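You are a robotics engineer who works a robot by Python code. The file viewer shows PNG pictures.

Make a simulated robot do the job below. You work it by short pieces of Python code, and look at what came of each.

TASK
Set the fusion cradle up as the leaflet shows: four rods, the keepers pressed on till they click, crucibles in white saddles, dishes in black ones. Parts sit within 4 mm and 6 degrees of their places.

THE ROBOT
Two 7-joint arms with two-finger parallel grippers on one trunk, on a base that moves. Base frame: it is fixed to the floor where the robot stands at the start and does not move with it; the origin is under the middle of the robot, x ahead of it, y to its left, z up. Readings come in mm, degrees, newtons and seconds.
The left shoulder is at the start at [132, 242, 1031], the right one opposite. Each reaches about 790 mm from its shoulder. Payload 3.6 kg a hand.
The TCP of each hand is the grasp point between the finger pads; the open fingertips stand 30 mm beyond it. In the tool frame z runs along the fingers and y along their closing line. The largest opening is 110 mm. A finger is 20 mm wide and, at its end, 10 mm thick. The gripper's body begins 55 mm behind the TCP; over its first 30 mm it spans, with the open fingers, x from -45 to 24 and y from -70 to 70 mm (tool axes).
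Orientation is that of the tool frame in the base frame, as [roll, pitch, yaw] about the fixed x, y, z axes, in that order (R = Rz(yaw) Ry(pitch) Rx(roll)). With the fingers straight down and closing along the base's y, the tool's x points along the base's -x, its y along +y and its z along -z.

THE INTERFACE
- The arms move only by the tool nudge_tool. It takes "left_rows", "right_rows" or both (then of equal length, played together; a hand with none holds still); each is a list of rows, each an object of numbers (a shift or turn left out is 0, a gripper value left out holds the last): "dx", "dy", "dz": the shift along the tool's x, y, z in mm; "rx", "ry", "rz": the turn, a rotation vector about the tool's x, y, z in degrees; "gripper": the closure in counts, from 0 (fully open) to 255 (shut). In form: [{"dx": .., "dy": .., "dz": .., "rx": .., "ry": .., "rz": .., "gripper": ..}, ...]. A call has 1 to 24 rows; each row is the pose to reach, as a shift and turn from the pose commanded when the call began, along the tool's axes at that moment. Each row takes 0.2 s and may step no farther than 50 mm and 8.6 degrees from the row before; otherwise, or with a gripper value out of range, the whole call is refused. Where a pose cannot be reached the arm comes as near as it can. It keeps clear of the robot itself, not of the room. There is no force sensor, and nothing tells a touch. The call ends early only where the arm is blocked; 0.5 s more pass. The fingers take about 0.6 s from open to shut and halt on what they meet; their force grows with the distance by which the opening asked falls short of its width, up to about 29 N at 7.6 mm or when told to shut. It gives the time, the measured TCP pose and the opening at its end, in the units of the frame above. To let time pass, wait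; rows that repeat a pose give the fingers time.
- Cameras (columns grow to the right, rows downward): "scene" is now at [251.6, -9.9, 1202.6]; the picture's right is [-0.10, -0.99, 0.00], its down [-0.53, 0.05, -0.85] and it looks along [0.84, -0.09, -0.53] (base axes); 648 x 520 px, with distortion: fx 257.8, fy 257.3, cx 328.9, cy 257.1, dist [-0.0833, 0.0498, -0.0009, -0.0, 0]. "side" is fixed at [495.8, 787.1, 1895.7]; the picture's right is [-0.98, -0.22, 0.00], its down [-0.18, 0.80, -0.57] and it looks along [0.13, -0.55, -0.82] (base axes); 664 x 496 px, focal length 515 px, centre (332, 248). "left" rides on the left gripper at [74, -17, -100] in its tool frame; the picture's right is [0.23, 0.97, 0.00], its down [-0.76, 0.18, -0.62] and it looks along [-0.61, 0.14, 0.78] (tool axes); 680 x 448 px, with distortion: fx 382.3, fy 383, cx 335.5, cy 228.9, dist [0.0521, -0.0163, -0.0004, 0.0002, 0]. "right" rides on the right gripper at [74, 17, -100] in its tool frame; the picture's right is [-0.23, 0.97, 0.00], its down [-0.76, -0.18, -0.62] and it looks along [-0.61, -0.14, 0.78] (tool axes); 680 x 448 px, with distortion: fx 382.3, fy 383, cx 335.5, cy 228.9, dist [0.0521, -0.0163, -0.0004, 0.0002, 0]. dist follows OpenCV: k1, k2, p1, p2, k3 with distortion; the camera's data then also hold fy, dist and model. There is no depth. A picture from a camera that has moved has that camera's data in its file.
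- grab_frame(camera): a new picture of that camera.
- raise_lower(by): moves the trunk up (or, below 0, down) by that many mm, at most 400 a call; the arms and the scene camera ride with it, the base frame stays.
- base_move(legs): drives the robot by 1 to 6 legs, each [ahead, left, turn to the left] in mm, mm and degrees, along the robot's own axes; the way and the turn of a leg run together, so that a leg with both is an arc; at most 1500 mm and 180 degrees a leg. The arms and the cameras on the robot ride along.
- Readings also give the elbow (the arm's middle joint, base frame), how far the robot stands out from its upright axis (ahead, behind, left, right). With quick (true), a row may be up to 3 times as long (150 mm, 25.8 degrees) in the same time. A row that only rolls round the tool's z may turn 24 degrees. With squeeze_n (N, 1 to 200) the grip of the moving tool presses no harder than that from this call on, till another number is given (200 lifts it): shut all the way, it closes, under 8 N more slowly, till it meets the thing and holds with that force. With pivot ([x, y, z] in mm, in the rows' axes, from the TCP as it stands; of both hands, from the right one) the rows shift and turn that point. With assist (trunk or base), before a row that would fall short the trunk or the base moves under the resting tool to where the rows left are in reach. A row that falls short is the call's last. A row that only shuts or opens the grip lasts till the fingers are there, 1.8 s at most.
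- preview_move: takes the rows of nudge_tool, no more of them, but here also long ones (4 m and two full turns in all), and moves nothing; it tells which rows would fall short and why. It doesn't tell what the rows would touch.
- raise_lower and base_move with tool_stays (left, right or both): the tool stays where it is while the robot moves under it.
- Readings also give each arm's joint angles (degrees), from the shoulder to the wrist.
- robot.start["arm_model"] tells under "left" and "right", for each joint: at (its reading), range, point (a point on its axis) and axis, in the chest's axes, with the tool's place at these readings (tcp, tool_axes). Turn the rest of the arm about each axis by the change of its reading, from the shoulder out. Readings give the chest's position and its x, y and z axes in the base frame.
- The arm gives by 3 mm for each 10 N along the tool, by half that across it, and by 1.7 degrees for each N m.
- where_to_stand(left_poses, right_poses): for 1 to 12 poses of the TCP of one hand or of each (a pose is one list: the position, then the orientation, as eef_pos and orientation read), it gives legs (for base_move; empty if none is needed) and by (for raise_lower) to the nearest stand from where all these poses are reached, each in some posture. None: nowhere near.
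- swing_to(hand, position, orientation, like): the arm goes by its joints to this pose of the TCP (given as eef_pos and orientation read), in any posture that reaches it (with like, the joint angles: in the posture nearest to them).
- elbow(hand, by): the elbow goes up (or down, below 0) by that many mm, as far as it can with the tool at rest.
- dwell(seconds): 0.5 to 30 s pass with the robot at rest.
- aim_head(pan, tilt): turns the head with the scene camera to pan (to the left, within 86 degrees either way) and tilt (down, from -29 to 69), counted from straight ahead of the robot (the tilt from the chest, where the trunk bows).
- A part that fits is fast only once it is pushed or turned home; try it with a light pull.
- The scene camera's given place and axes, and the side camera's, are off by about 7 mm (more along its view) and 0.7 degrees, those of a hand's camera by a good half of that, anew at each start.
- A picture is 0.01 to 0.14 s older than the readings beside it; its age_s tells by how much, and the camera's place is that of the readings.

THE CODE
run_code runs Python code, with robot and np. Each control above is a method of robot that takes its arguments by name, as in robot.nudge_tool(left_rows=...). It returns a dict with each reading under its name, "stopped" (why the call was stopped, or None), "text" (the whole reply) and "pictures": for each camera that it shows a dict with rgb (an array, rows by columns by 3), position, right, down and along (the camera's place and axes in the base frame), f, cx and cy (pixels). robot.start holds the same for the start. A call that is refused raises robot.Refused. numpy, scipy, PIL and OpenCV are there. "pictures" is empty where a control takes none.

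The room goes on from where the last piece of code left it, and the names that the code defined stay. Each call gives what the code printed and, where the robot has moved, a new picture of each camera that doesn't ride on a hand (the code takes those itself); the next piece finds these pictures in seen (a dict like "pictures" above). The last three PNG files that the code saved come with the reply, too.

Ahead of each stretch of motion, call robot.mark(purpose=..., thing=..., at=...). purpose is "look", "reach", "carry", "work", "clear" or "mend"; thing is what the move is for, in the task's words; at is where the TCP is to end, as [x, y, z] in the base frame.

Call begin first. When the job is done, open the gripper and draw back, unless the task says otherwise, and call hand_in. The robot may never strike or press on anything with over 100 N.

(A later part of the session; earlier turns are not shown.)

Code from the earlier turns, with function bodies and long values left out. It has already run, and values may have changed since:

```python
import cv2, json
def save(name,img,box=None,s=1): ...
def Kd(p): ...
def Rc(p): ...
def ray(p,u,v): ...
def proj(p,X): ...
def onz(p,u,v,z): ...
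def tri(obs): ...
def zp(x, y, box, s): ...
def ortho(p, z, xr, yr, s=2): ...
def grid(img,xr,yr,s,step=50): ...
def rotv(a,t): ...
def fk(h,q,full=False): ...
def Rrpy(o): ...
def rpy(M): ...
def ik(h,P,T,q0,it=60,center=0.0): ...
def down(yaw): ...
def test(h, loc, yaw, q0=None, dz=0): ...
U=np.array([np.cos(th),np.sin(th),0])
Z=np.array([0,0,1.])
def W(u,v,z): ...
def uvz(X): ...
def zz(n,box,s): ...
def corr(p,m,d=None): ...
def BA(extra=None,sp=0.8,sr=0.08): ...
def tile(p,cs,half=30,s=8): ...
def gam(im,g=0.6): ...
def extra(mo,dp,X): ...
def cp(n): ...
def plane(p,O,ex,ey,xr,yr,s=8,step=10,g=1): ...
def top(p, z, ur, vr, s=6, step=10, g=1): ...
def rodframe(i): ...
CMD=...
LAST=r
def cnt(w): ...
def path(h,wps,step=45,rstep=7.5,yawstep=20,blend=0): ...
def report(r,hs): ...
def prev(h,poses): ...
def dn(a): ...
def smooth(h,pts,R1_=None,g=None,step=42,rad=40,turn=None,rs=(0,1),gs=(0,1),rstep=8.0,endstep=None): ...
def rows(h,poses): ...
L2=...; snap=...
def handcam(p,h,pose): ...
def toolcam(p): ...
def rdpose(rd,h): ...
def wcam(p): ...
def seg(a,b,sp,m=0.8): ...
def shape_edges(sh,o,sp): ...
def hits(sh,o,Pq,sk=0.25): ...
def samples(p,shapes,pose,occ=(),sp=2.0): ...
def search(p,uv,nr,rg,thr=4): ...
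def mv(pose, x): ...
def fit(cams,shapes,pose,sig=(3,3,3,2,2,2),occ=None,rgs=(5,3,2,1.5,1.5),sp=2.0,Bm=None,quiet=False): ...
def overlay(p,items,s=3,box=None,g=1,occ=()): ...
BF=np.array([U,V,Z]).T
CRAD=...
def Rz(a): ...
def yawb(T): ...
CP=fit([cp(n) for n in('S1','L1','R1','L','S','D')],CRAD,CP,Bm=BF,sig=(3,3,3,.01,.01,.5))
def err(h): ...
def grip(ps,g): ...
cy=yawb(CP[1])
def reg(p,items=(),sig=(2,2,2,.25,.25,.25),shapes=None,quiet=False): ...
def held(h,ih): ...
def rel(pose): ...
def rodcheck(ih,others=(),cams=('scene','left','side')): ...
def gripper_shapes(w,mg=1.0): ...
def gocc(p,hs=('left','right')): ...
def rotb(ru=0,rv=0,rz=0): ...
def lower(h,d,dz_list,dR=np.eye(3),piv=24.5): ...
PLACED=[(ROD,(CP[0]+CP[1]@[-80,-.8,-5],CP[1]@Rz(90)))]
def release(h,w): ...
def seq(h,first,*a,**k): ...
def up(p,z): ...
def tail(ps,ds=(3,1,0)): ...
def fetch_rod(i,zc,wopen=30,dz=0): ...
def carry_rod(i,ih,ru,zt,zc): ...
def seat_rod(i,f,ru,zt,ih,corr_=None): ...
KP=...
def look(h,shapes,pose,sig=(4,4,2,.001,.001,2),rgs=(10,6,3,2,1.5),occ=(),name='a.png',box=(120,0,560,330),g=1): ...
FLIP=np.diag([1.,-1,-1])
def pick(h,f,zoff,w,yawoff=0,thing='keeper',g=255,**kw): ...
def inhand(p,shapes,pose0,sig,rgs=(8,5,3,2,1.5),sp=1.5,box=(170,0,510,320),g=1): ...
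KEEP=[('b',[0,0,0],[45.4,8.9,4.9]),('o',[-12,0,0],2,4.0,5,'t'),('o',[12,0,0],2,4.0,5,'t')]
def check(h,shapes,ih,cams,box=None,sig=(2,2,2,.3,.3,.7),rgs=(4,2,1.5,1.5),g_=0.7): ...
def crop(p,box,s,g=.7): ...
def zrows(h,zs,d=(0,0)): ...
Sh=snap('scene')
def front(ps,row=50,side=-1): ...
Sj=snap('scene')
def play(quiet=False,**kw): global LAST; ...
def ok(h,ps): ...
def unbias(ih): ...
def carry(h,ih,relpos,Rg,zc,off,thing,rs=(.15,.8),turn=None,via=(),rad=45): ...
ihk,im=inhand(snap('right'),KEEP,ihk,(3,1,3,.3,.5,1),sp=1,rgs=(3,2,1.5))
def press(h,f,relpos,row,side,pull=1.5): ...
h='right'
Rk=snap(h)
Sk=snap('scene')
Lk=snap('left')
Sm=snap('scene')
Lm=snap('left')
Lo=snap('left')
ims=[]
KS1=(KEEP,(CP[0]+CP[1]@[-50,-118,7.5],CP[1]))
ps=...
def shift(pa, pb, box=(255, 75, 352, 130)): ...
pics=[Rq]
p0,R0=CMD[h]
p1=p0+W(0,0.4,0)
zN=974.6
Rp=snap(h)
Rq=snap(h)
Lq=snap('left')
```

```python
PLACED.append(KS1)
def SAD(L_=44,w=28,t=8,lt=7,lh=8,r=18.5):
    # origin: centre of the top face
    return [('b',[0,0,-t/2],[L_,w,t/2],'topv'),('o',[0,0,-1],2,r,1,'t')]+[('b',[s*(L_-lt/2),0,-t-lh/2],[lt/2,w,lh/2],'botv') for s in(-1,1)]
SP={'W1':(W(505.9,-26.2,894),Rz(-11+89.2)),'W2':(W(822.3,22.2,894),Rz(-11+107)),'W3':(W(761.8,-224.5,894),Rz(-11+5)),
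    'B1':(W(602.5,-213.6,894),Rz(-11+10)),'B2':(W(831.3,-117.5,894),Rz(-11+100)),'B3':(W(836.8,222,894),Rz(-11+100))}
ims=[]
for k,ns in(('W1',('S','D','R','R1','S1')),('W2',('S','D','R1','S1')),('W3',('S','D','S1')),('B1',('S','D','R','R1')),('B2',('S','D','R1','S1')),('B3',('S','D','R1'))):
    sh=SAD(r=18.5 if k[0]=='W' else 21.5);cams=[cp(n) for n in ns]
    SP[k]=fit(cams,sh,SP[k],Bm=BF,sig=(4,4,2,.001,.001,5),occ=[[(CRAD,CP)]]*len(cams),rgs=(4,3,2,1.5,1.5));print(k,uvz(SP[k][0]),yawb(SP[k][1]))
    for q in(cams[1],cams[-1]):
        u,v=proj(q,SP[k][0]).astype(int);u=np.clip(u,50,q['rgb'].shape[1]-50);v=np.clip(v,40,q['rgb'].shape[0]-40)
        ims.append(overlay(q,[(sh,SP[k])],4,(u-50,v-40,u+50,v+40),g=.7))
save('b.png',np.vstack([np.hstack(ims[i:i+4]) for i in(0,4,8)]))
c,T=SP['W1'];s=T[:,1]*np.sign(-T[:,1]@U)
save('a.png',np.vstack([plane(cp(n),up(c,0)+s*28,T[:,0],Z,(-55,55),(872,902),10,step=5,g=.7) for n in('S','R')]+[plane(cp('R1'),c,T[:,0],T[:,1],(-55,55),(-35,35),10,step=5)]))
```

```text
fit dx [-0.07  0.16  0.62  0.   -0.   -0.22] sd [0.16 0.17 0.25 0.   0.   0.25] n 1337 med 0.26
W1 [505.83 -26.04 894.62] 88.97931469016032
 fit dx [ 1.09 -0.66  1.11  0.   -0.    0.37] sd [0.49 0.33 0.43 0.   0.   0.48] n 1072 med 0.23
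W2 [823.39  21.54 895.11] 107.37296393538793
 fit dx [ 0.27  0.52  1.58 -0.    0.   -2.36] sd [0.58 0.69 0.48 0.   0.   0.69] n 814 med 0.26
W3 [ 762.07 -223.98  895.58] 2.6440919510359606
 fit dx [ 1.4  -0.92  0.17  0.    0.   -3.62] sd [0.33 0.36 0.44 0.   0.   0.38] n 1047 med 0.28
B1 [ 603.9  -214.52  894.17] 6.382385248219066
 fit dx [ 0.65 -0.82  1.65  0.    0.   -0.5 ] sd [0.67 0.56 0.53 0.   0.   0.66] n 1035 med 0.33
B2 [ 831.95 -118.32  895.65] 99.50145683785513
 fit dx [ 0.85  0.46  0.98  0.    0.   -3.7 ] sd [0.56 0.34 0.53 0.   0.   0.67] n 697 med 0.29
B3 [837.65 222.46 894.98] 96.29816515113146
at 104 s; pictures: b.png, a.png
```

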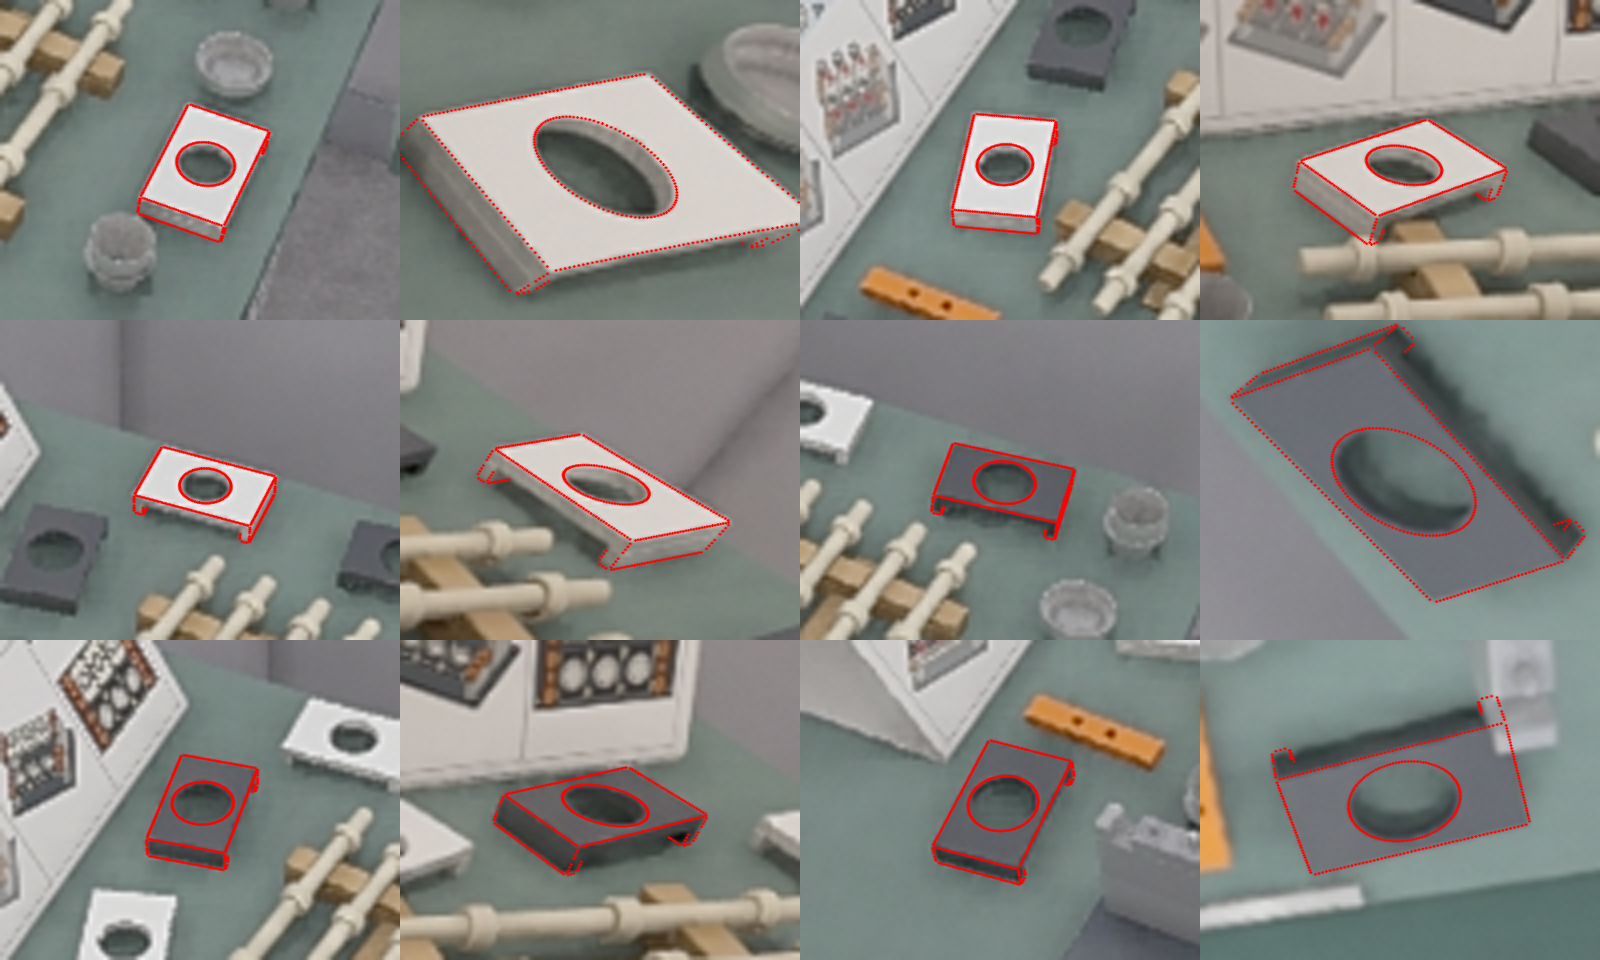

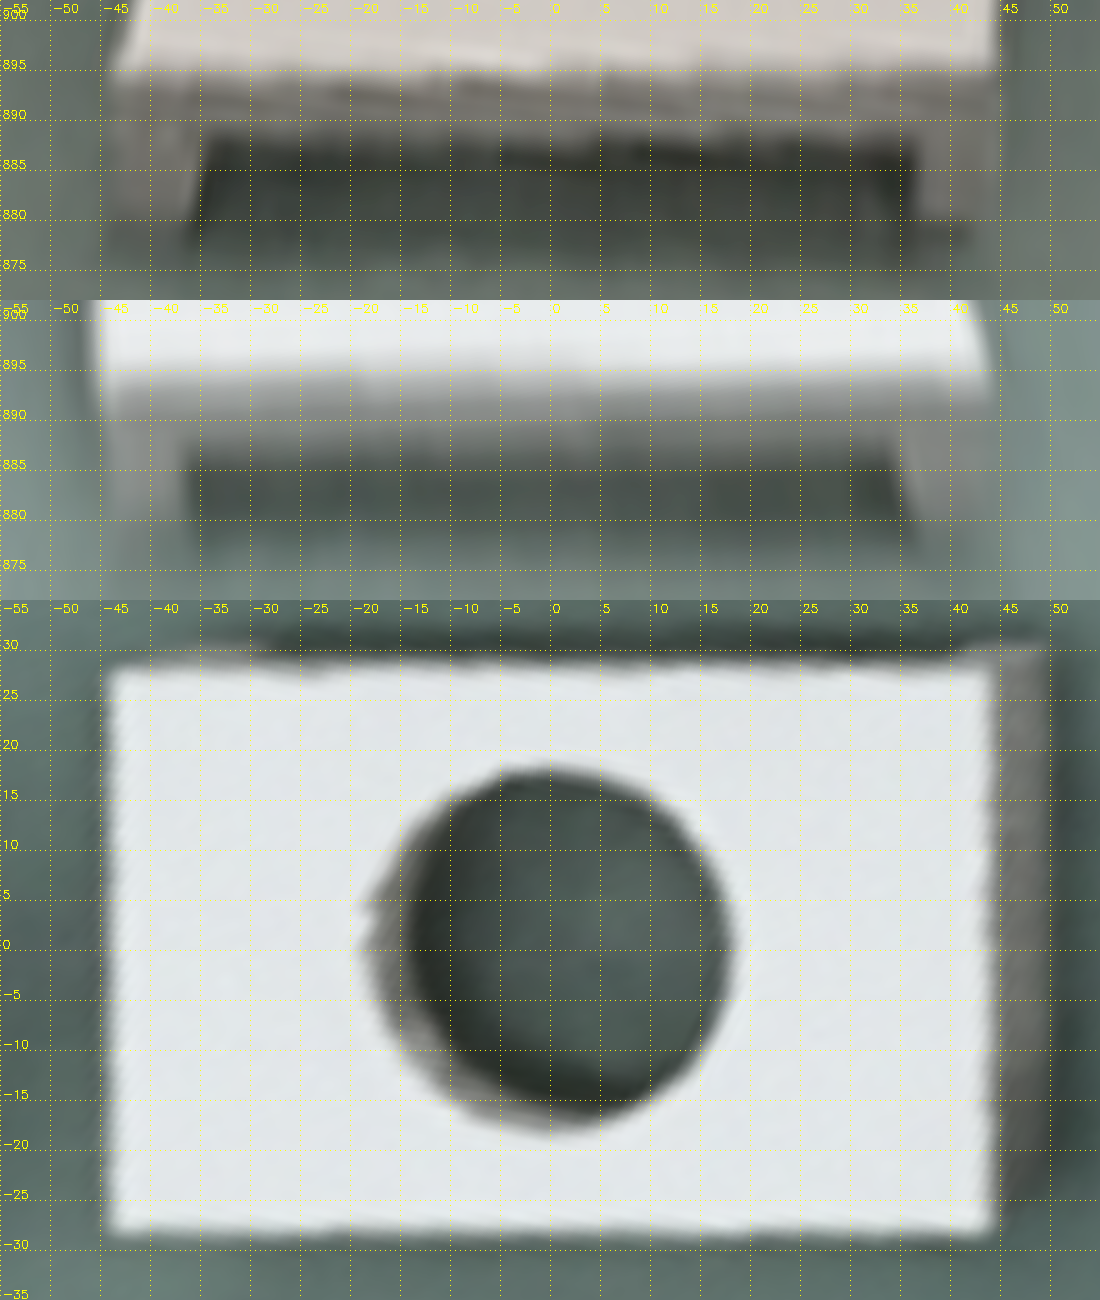

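```python
SW=SAD(44,28,7,7,9,18.5);SB=SAD(44,28,7,7,9,21.5)
h='right';p0,R0=CMD[h];p0=up(p0,zN-0.5)
robot.mark(purpose='clear',thing='keeper',at=list(up(p0,1030)))
play(right=[(p0,R0,255),(p0,R0,cnt(30))],quiet=True)
tg=up(SP['W1'][0],965)-W(1,-1,0)
pr=smooth(h,[up(p0,1035),up(tg,1035),tg],dn(yawb(SP['W1'][1])-90),cnt(102),gs=(.25,.7),endstep=10);pr+=[pr[-1]]
tl=up(KP[3][0],948)-W(1,.5,0)
pl=smooth('left',[up(tl,1040),tl],dn(0.1),cnt(32),endstep=8,step=30);pl+=[pl[-1]]
ok('right',pr);ok('left',pl)
robot.mark(purpose='reach',thing='keeper',at=list(up(tl,912)))
play(right=pr,left=pl)
f=look('left',KEEP,KP[3])
Sx=snap('scene');save('b.png',np.hstack([front((Sh,Sj,Sx)),front((Sk,Sm,Sx),-50,-1)]));save('c.png',crop(Sx,(290,140,380,300),7))
```

```text
every row is in reach 12
every row is in reach 8
left uvz [768.9  601.77 947.7 ] err [ 1.65  0.39 -0.3 ] rot err [-0.1  0.2  0.1] w 32.1 q [120, 44, -89, 85, -126, 125, -2] elb [ 540.  774. 1082.]
right uvz [504.6  -25.28 962.3 ] err [-0.24 -0.24 -2.7 ] rot err [ 0.1  -0.2  -0.08] w 102.0 q [128, 91, -79, 139, -121, 141, -1] elb [ 319. -221. 1044.]
t 107.9 stopped None chest [339.8, 274.8, 1037.7]
 fit dx [-1.85 -1.66  1.71 -0.   -0.   -0.15] sd [0.24 0.11 0.63 0.   0.   0.16] n 263 med 0.38
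 seen at [766.4  600.22 886.07] yaw -0.05
at 108 s; pictures: scene, side, a.png, b.png, c.png
```

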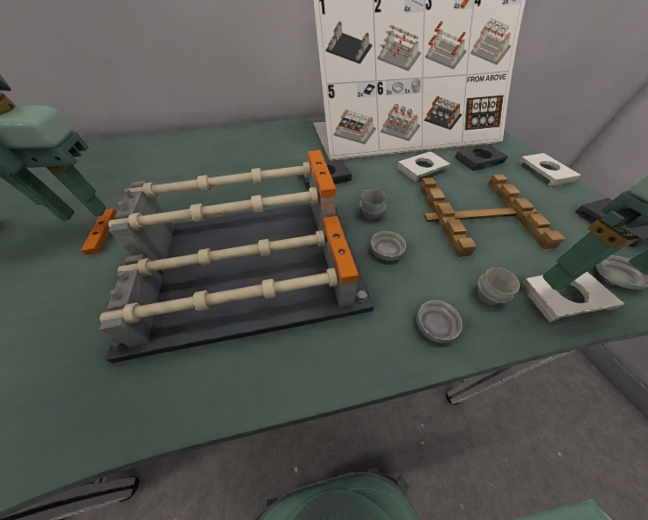

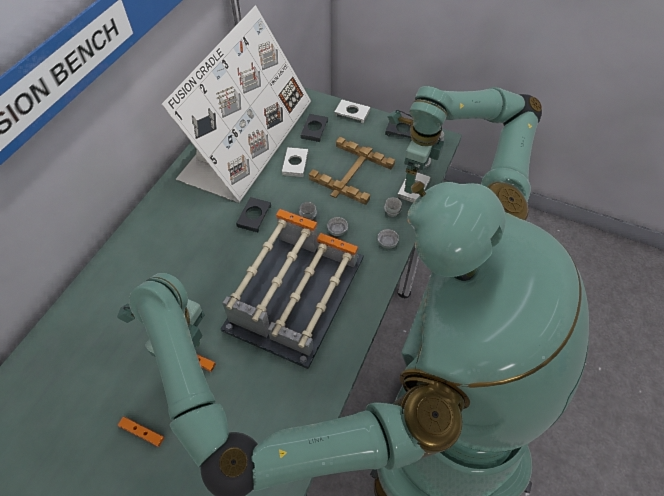

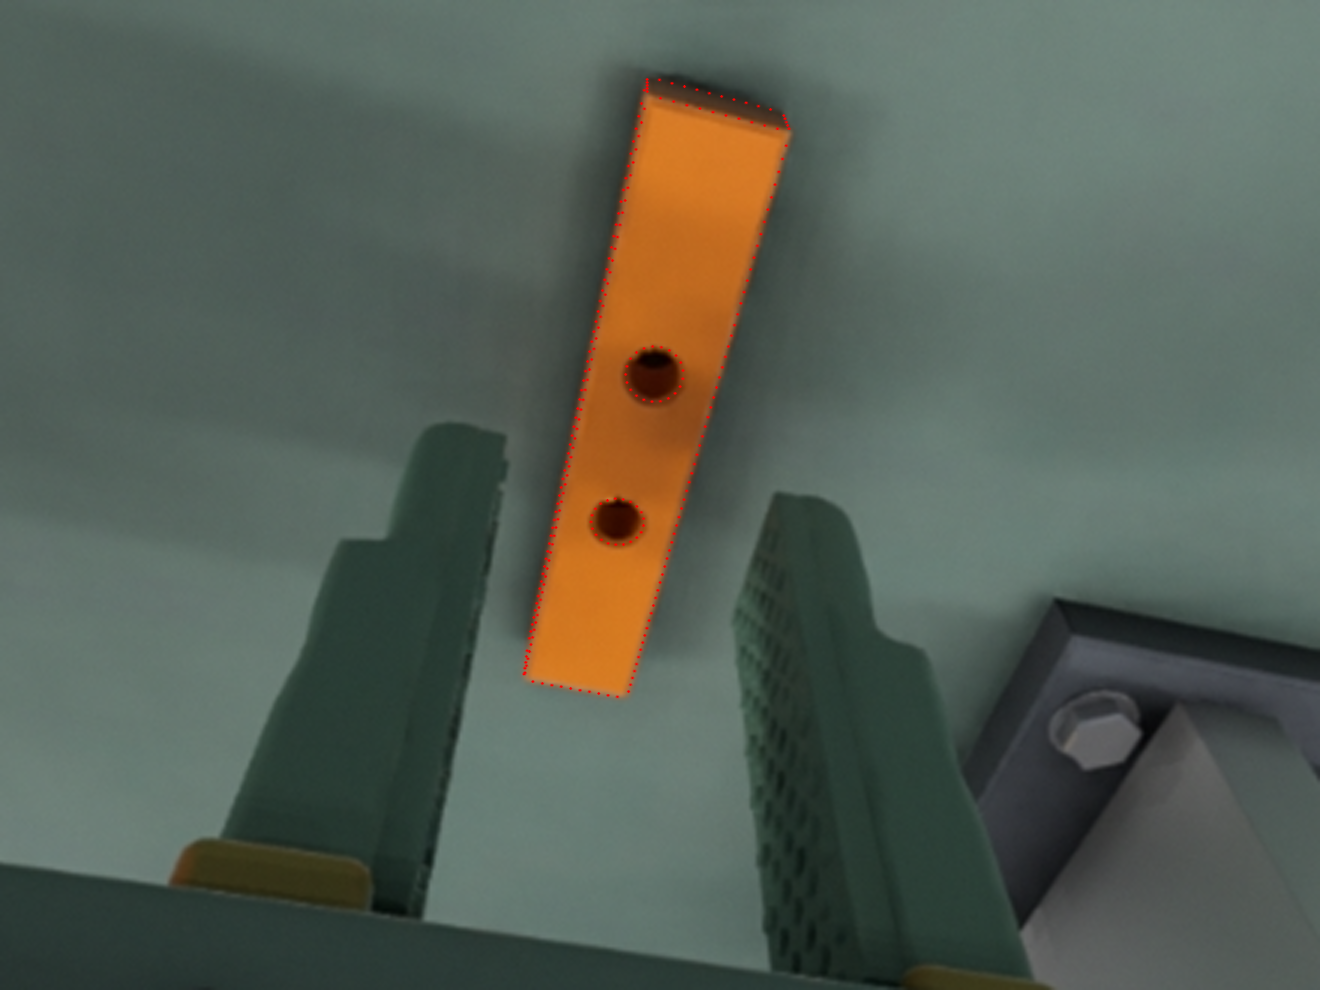

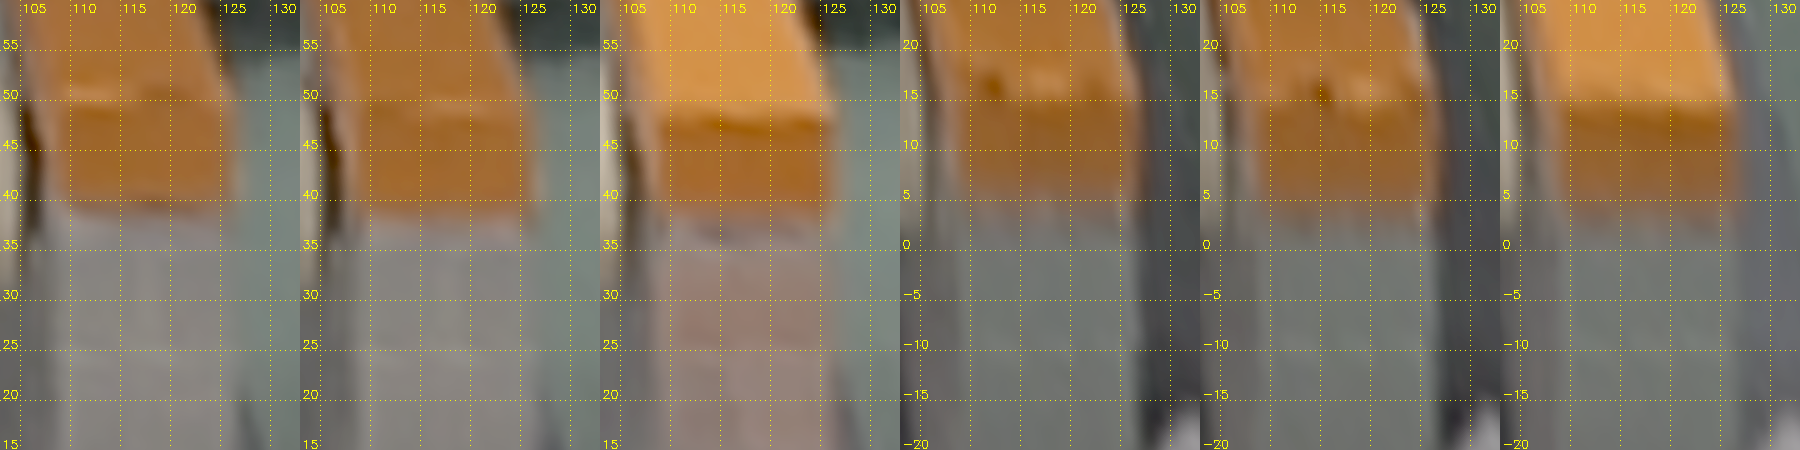

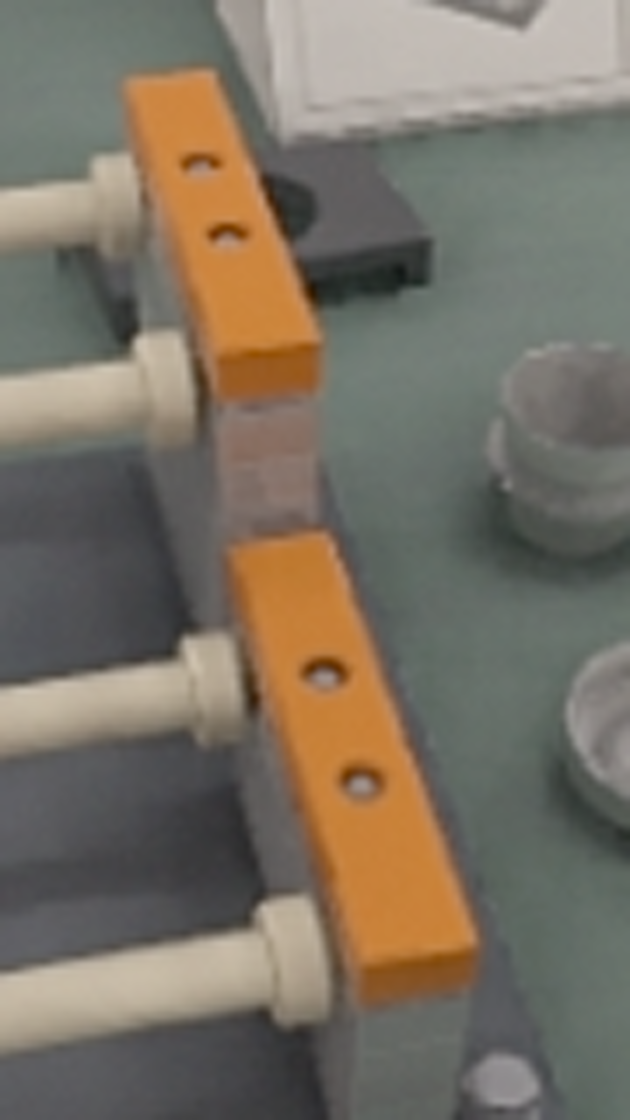

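```python
h='left'
pick(h,f,25.8,30)
assert 15.5<LAST['left_width']<18
ihk,im=inhand(snap(h),KEEP,(np.array([0.5,0,26.]),FLIP),(3,1,3,.3,.5,1),sp=1)
carry(h,unbias(ihk),(50,118.2,35+22),dn(cy-0.1),1055,(2.0,1.2,-.5),'keeper')
ihk,im=inhand(snap(h),KEEP,ihk,(3,1,3,.3,.5,1),sp=1,rgs=(3,2,1.5))
f=check(h,KEEP,unbias(ihk),('left','scene','side'),rgs=(6,4,2,1.5,1.5))
```

```text
left uvz [765.93 599.26 911.9 ] err [ 0.85 -0.66 -0.21] rot err [-0.   -0.1   0.03] w 17.0 q [115, 45, -88, 88, -126, 120, 3] elb [ 540.  776. 1065.]
t 109.8 stopped None chest [339.6, 274.7, 1037.7]
 fit dx [ 0.75 -0.28 -0.9  -0.16  0.07  0.34] sd [0.2  0.1  0.46 0.29 0.43 0.16] n 271 med 0.38
 in hand [ 1.25 -0.28 25.1 ] [-0.16  0.07  0.34]
every row is in reach 10
left uvz [ 698.46  494.05 1023.1 ] err [3.44 2.96 0.88] rot err [ 0.   -0.   -0.14] w 17.0 q [127, 35, -81, 96, -123, 136, 14] elb [ 559.  730. 1121.]
t 112.0 stopped None chest [340.2, 274.3, 1035.2]
 fit dx [ 0.08  0.01 -0.07 -0.17  0.09 -0.21] sd [0.17 0.11 0.45 0.3  0.41 0.16] n 270 med 0.32
 in hand [ 1.33 -0.27 25.02] [-0.17  0.09 -0.21]
 fit dx [-0.55  0.46  1.27 -0.05 -0.    0.02] sd [0.16 0.24 0.53 0.18 0.21 0.08] n 259 med 0.27
readings [ 51.52 119.95  58.45] yaw -0.36 up leans [-0.15  0.33]
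 fit dx [ 1.26 -0.56  0.36 -0.14 -0.01  0.06] sd [0.17 0.11 0.47 0.3  0.28 0.16] n 197 med 0.36
['left'] [ 52.78 119.39  58.81] yaw -0.30 up leans [-0.15  0.46]
 fit dx [ 0.86 -0.84 -1.37 -0.01  0.12 -0.05] sd [0.12 0.09 0.25 0.29 0.25 0.16] n 456 med 0.35
['left', 'scene', 'side'] [ 52.38 119.11  57.08] yaw -0.41 up leans [-0.03  0.34]
at 112 s; pictures: scene, side, a.png, b.png
```

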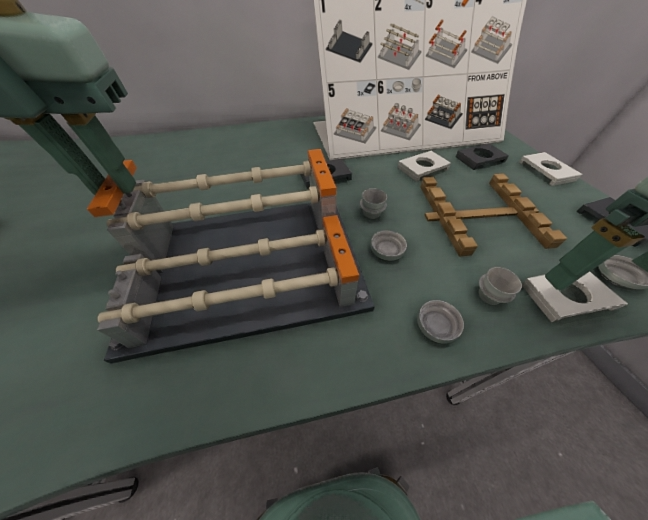

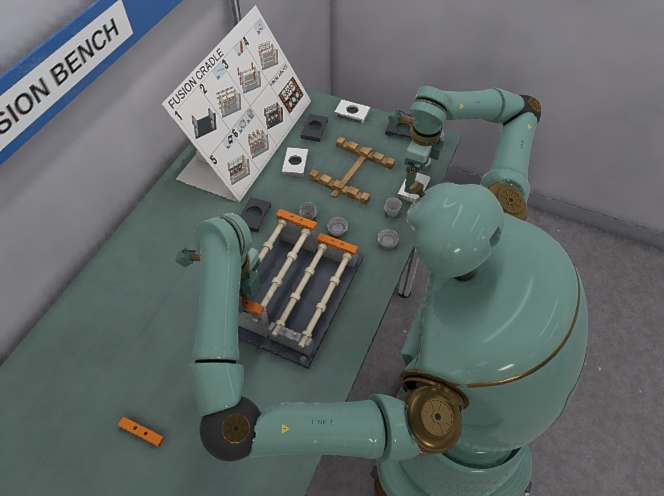

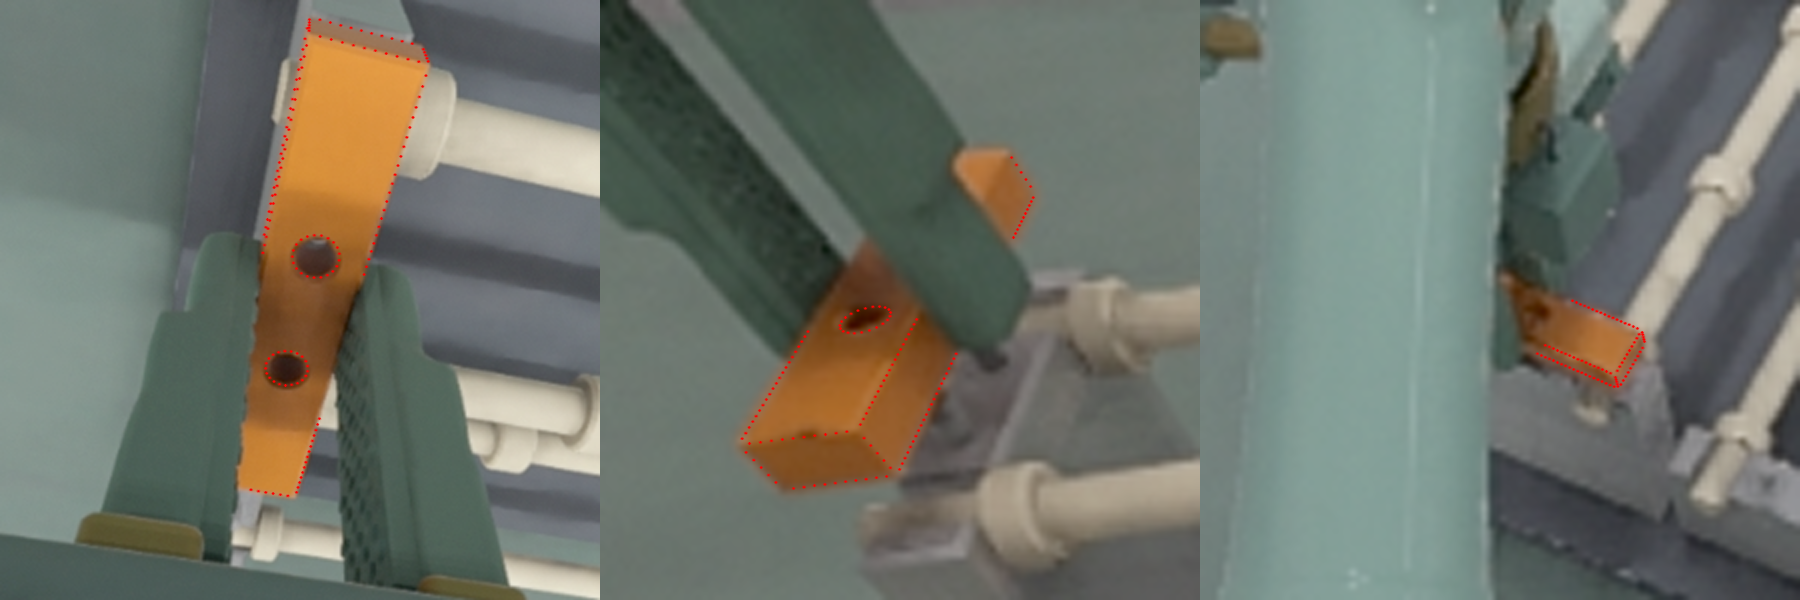

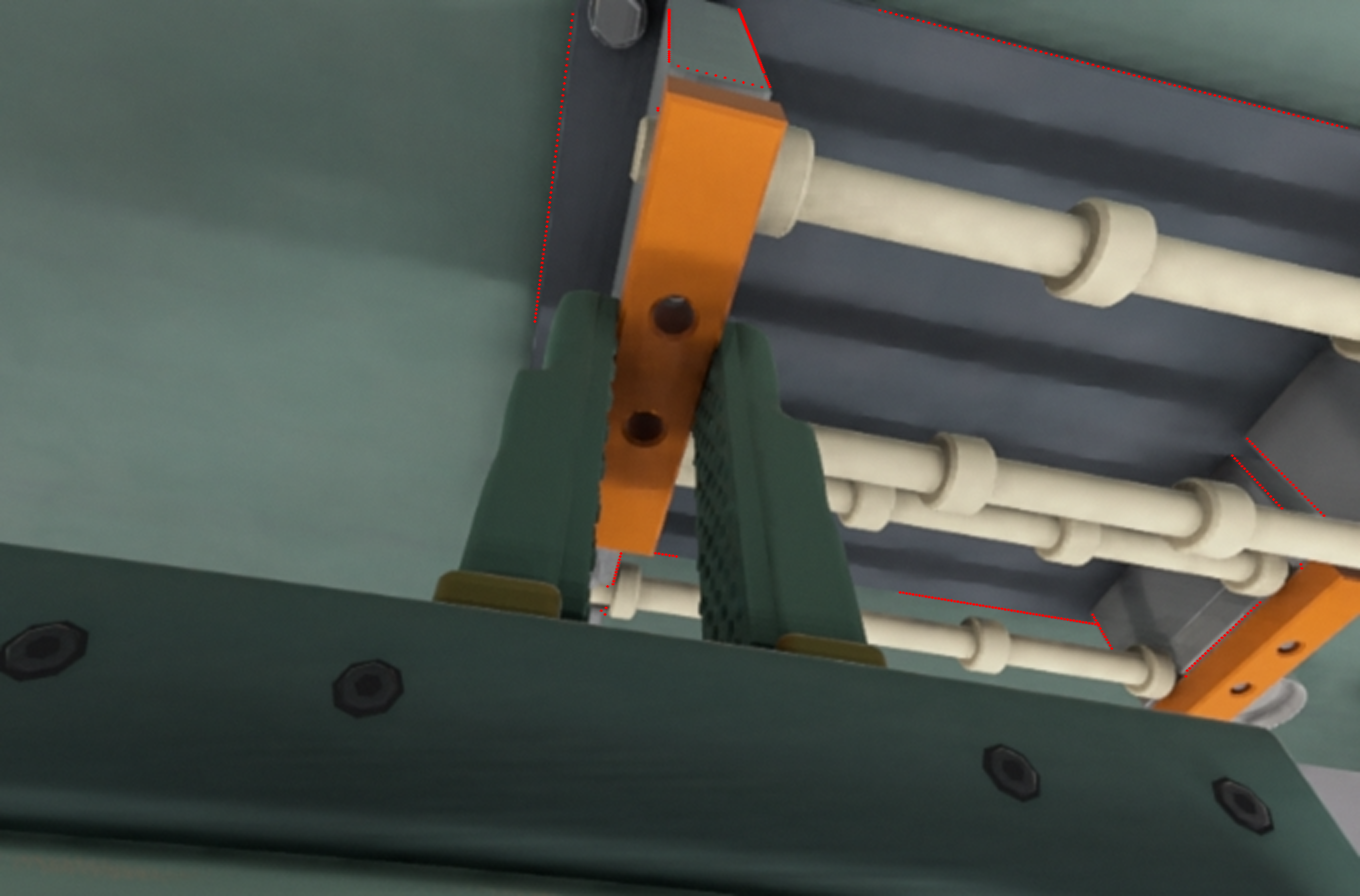

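```python
p0,R0=CMD[h];p1=p0+W(-1.6,-0.3,-1);R1_=rotb(rz=.35)@R0
robot.mark(purpose='carry',thing='keeper',at=list(p1))
play(left=[(p1,R1_,255)]*3)
f=check(h,KEEP,unbias(ihk),('left','scene'),rgs=(6,4,2,1.5,1.5))
```

```text
left uvz [ 695.53  492.87 1020.8 ] err [ 2.11  2.08 -0.42] rot err [-0.1  -0.    0.01] w 17.0 q [126, 35, -81, 97, -123, 136, 15] elb [ 560.  730. 1119.]
t 112.9 stopped None chest [340.2, 274.3, 1035.2]
 fit dx [-1.28  0.17  0.82 -0.08 -0.1   0.06] sd [0.16 0.26 0.5  0.17 0.19 0.08] n 251 med 0.26
readings [ 48.59 118.73  56.15] yaw 0.14 up leans [-0.15  0.42]
 fit dx [ 0.97 -0.58 -0.67 -0.07 -0.13  0.12] sd [0.35 0.12 0.59 0.29 0.29 0.17] n 182 med 0.39
['left'] [ 49.56 118.15  55.48] yaw 0.26 up leans [-0.29  0.5 ]
 fit dx [ 1.88 -0.58 -0.68 -0.02  0.11 -0.03] sd [0.12 0.08 0.24 0.29 0.25 0.14] n 363 med 0.32
['left', 'scene'] [ 50.46 118.15  55.47] yaw 0.11 up leans [-0.04  0.45]
at 113 s; pictures: scene, side, a.png, b.png
```

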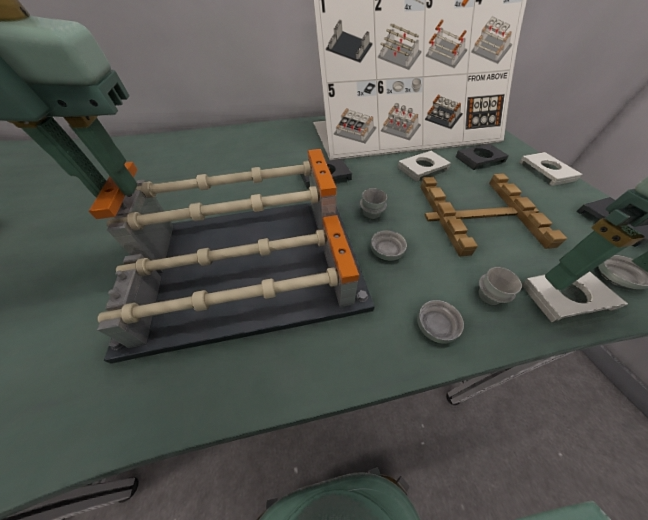

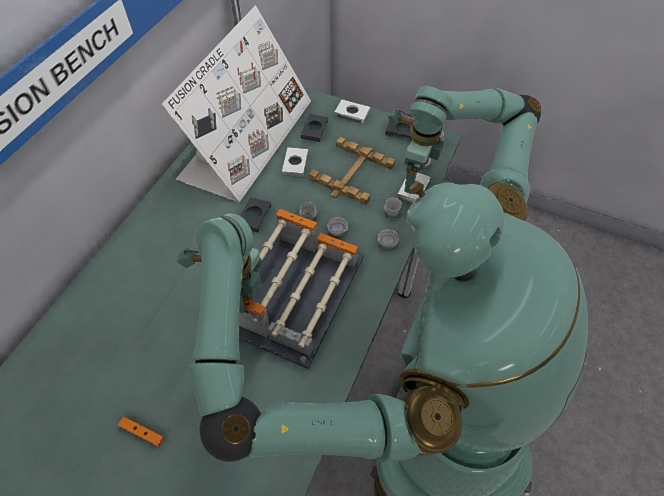

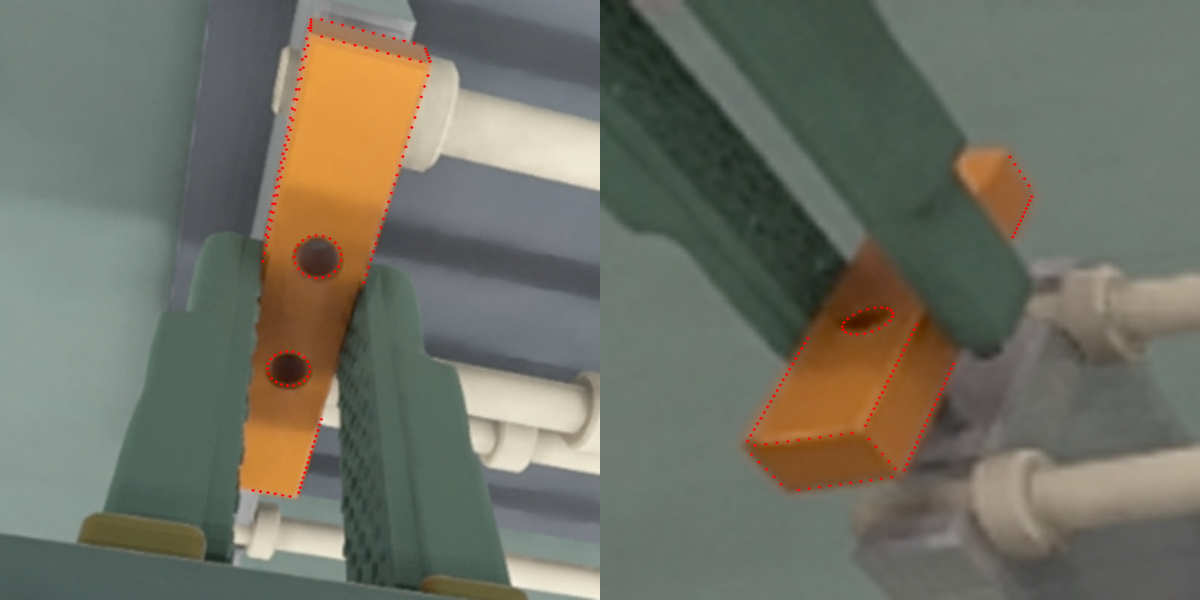

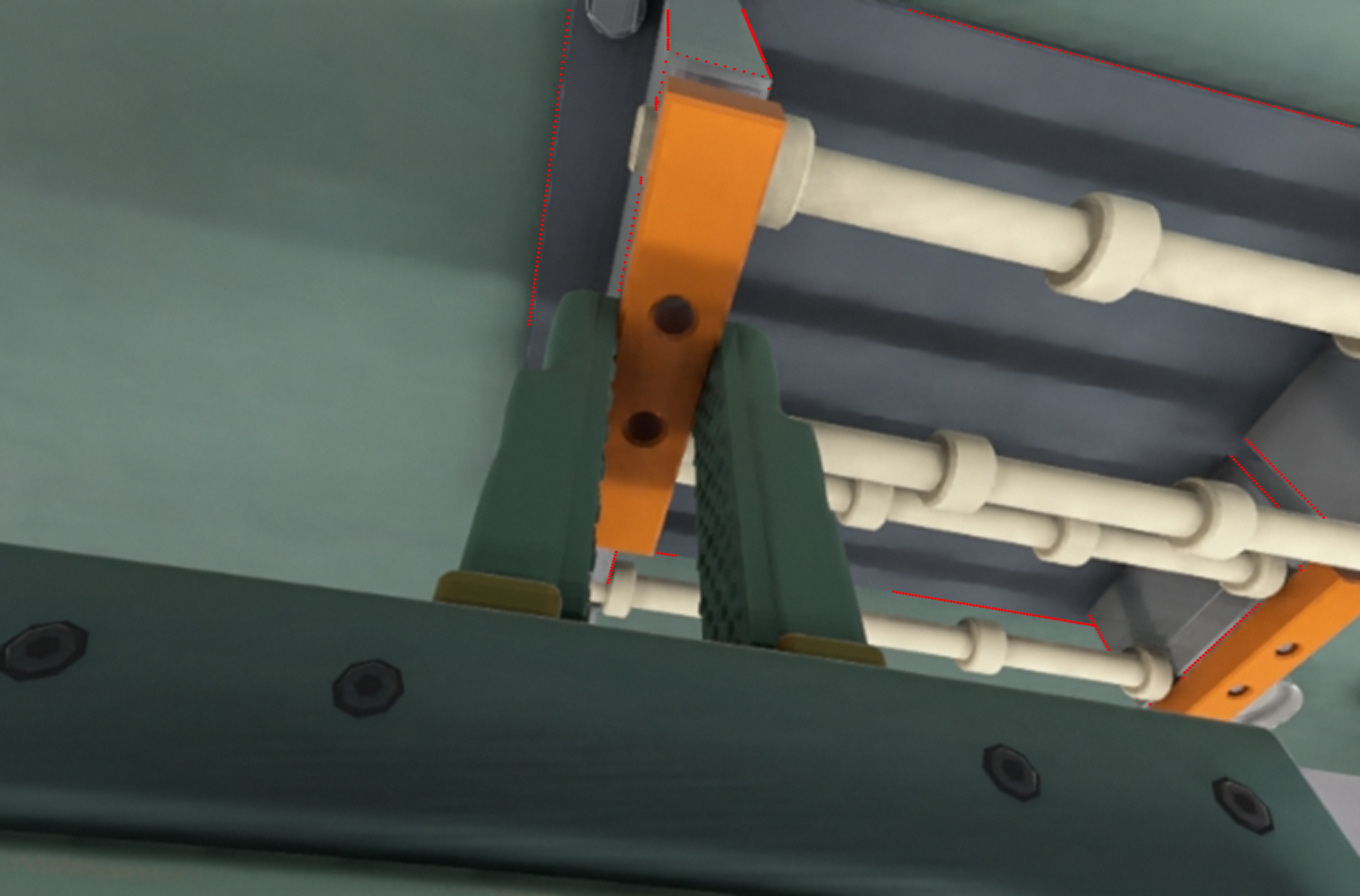

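```python
def press(h,f,relpos,pull=0.5):
    e=rel(f)-np.array(relpos);e0=err(h)[2];zN=CMD[h][0][2]-e[2]
    robot.mark(purpose='work',thing='keeper',at=list(up(CMD[h][0],zN)))
    H=e[2];ya=yawb(f[1])-cy;ya=(ya+90)%180-90
    ps=zrows(h,[zN+H-1.5,zN+H-5,zN+4,zN,zN-4,zN-7,zN-7,zN-7],-e[:2]*.8)
    if abs(ya)>.2: ps=[(p,rotb(rz=-ya)@R_,g) for p,R_,g in ps]
    play(**{h:ps})
    Ra=snap(h);za=LAST[h+'_eef_pos'][2];zN2=za-e0
    print('planned rest',zN,'by reading',zN2)
    save('a.png',crop(Ra,(260,0,410,290),4))
    assert abs(zN2-zN)<1.8,'not at its seat'
    zN=(zN+zN2)/2
    play(**{h:zrows(h,[zN-3,zN,zN+pull,zN+pull])})
    Rb=snap(h);Sb=snap('scene');print('rise under pull',LAST[h+'_eef_pos'][2]-za,'pull mm',e0-err(h)[2])
    save('a.png',np.hstack([crop(p,(260,0,410,290),4) for p in(Ra,Rb)]))
    save('b.png',crop(Sb,(80,160,180,340),6))
    return zN
zN=press(h,f,(50,118.15,42.5))
```

```text
left uvz [ 694.92  490.81 1008.4 ] err [1.86 0.03 7.14] rot err [-0.1  -0.4   0.11] w 17.0 q [124, 35, -81, 98, -124, 134, 17] elb [ 560.  735. 1109.]
t 114.5 stopped None chest [339.6, 274.5, 1035.5]
planned rest 1008.2555543823584 by reading 1008.8231526620261
left uvz [ 695.01  490.83 1008.4 ] err [ 1.96  0.05 -0.64] rot err [ 0.   -0.4  -0.09] w 17.0 q [125, 35, -81, 99, -124, 134, 17] elb [ 562.  732. 1109.]
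t 115.4 stopped None chest [340.4, 273.4, 1035.3]
rise under pull 0.0 pull mm 0.21620086016605455
at 115 s; pictures: scene, side, a.png, b.png
```

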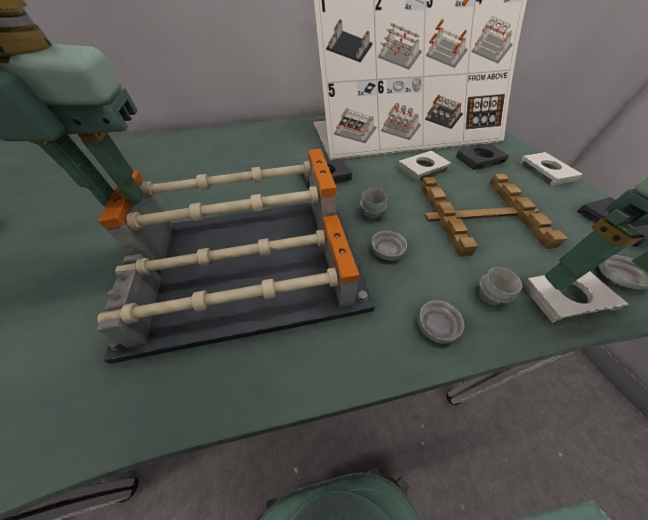

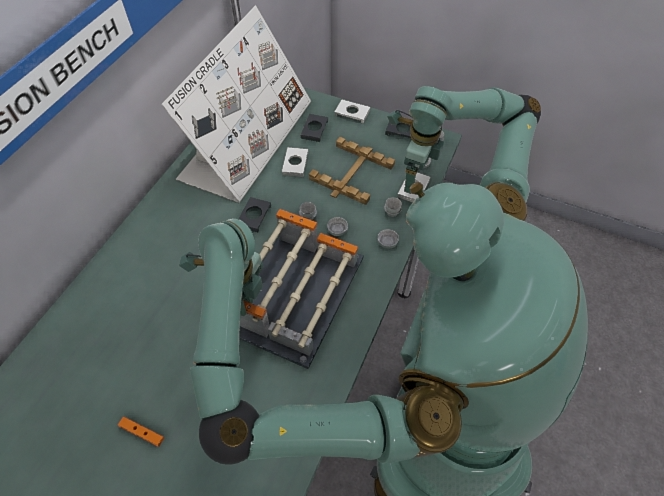

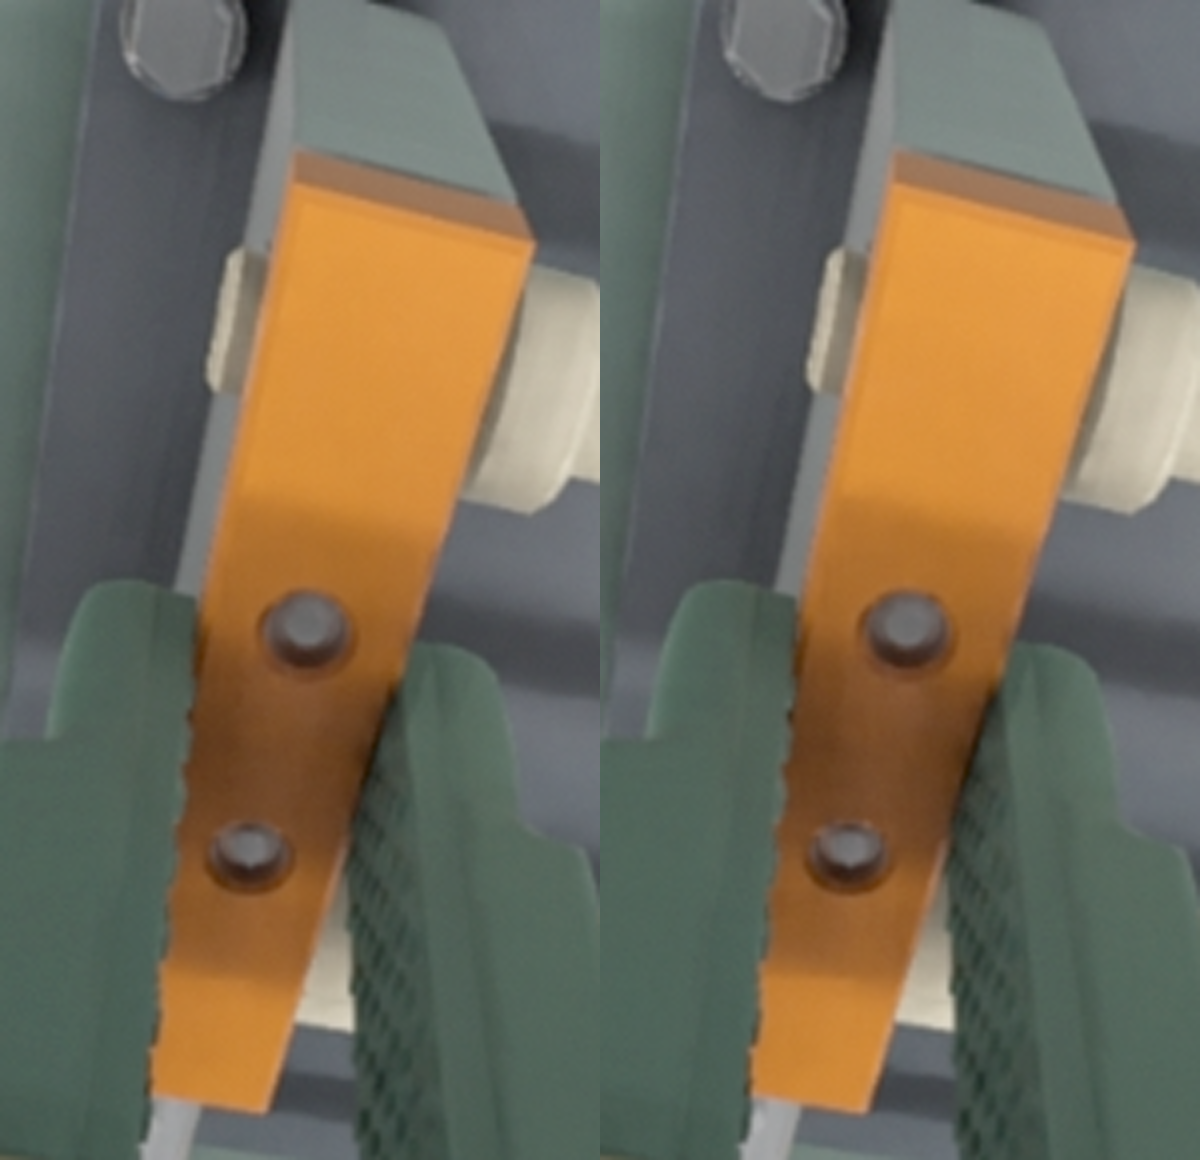

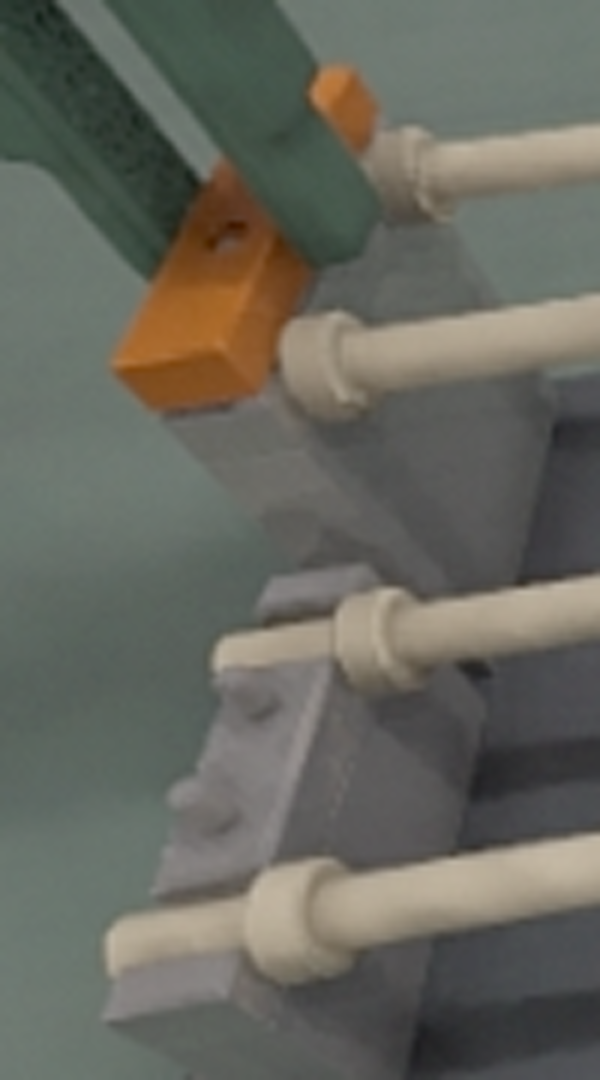

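```python
PLACED.append((KEEP,(CP[0]+CP[1]@[50,118,42.5],CP[1].copy())))
p0,R0=CMD[h];p0=up(p0,zN-0.3)
robot.mark(purpose='clear',thing='keeper',at=list(up(p0,1050)))
play(left=[(p0,R0,cnt(30))],quiet=True)
tg=up(KP[4][0],950)+W(-1,-1,0)
ps=smooth(h,[up(p0,1052),up(tg,1035),tg],dn(0),cnt(36),endstep=8,rad=35);ps+=[ps[-1]];ok(h,ps)
robot.mark(purpose='reach',thing='keeper',at=list(up(tg,912)))
play(left=ps)
f=look(h,KEEP,KP[4],rgs=(14,10,6,3,2,1.5))
Sx=snap('scene');save('b.png',crop(Sx,(80,160,180,340),6))
```

```text
every row is in reach 12
left uvz [778.12 768.7  949.9 ] err [ 1.09  0.05 -0.1 ] rot err [-0.   0.2  0.1] w 36.0 q [128, 55, -100, 70, -124, 123, -28] elb [ 495.  815. 1094.]
t 119.8 stopped None chest [340.6, 275.0, 1035.9]
 fit dx [ 1.43 -1.6   1.47 -0.   -0.    0.09] sd [0.23 0.12 0.83 0.   0.   0.17] n 264 med 0.41
 seen at [779.46 768.04 886.37] yaw -0.01
at 120 s; pictures: scene, side, a.png, b.png
```

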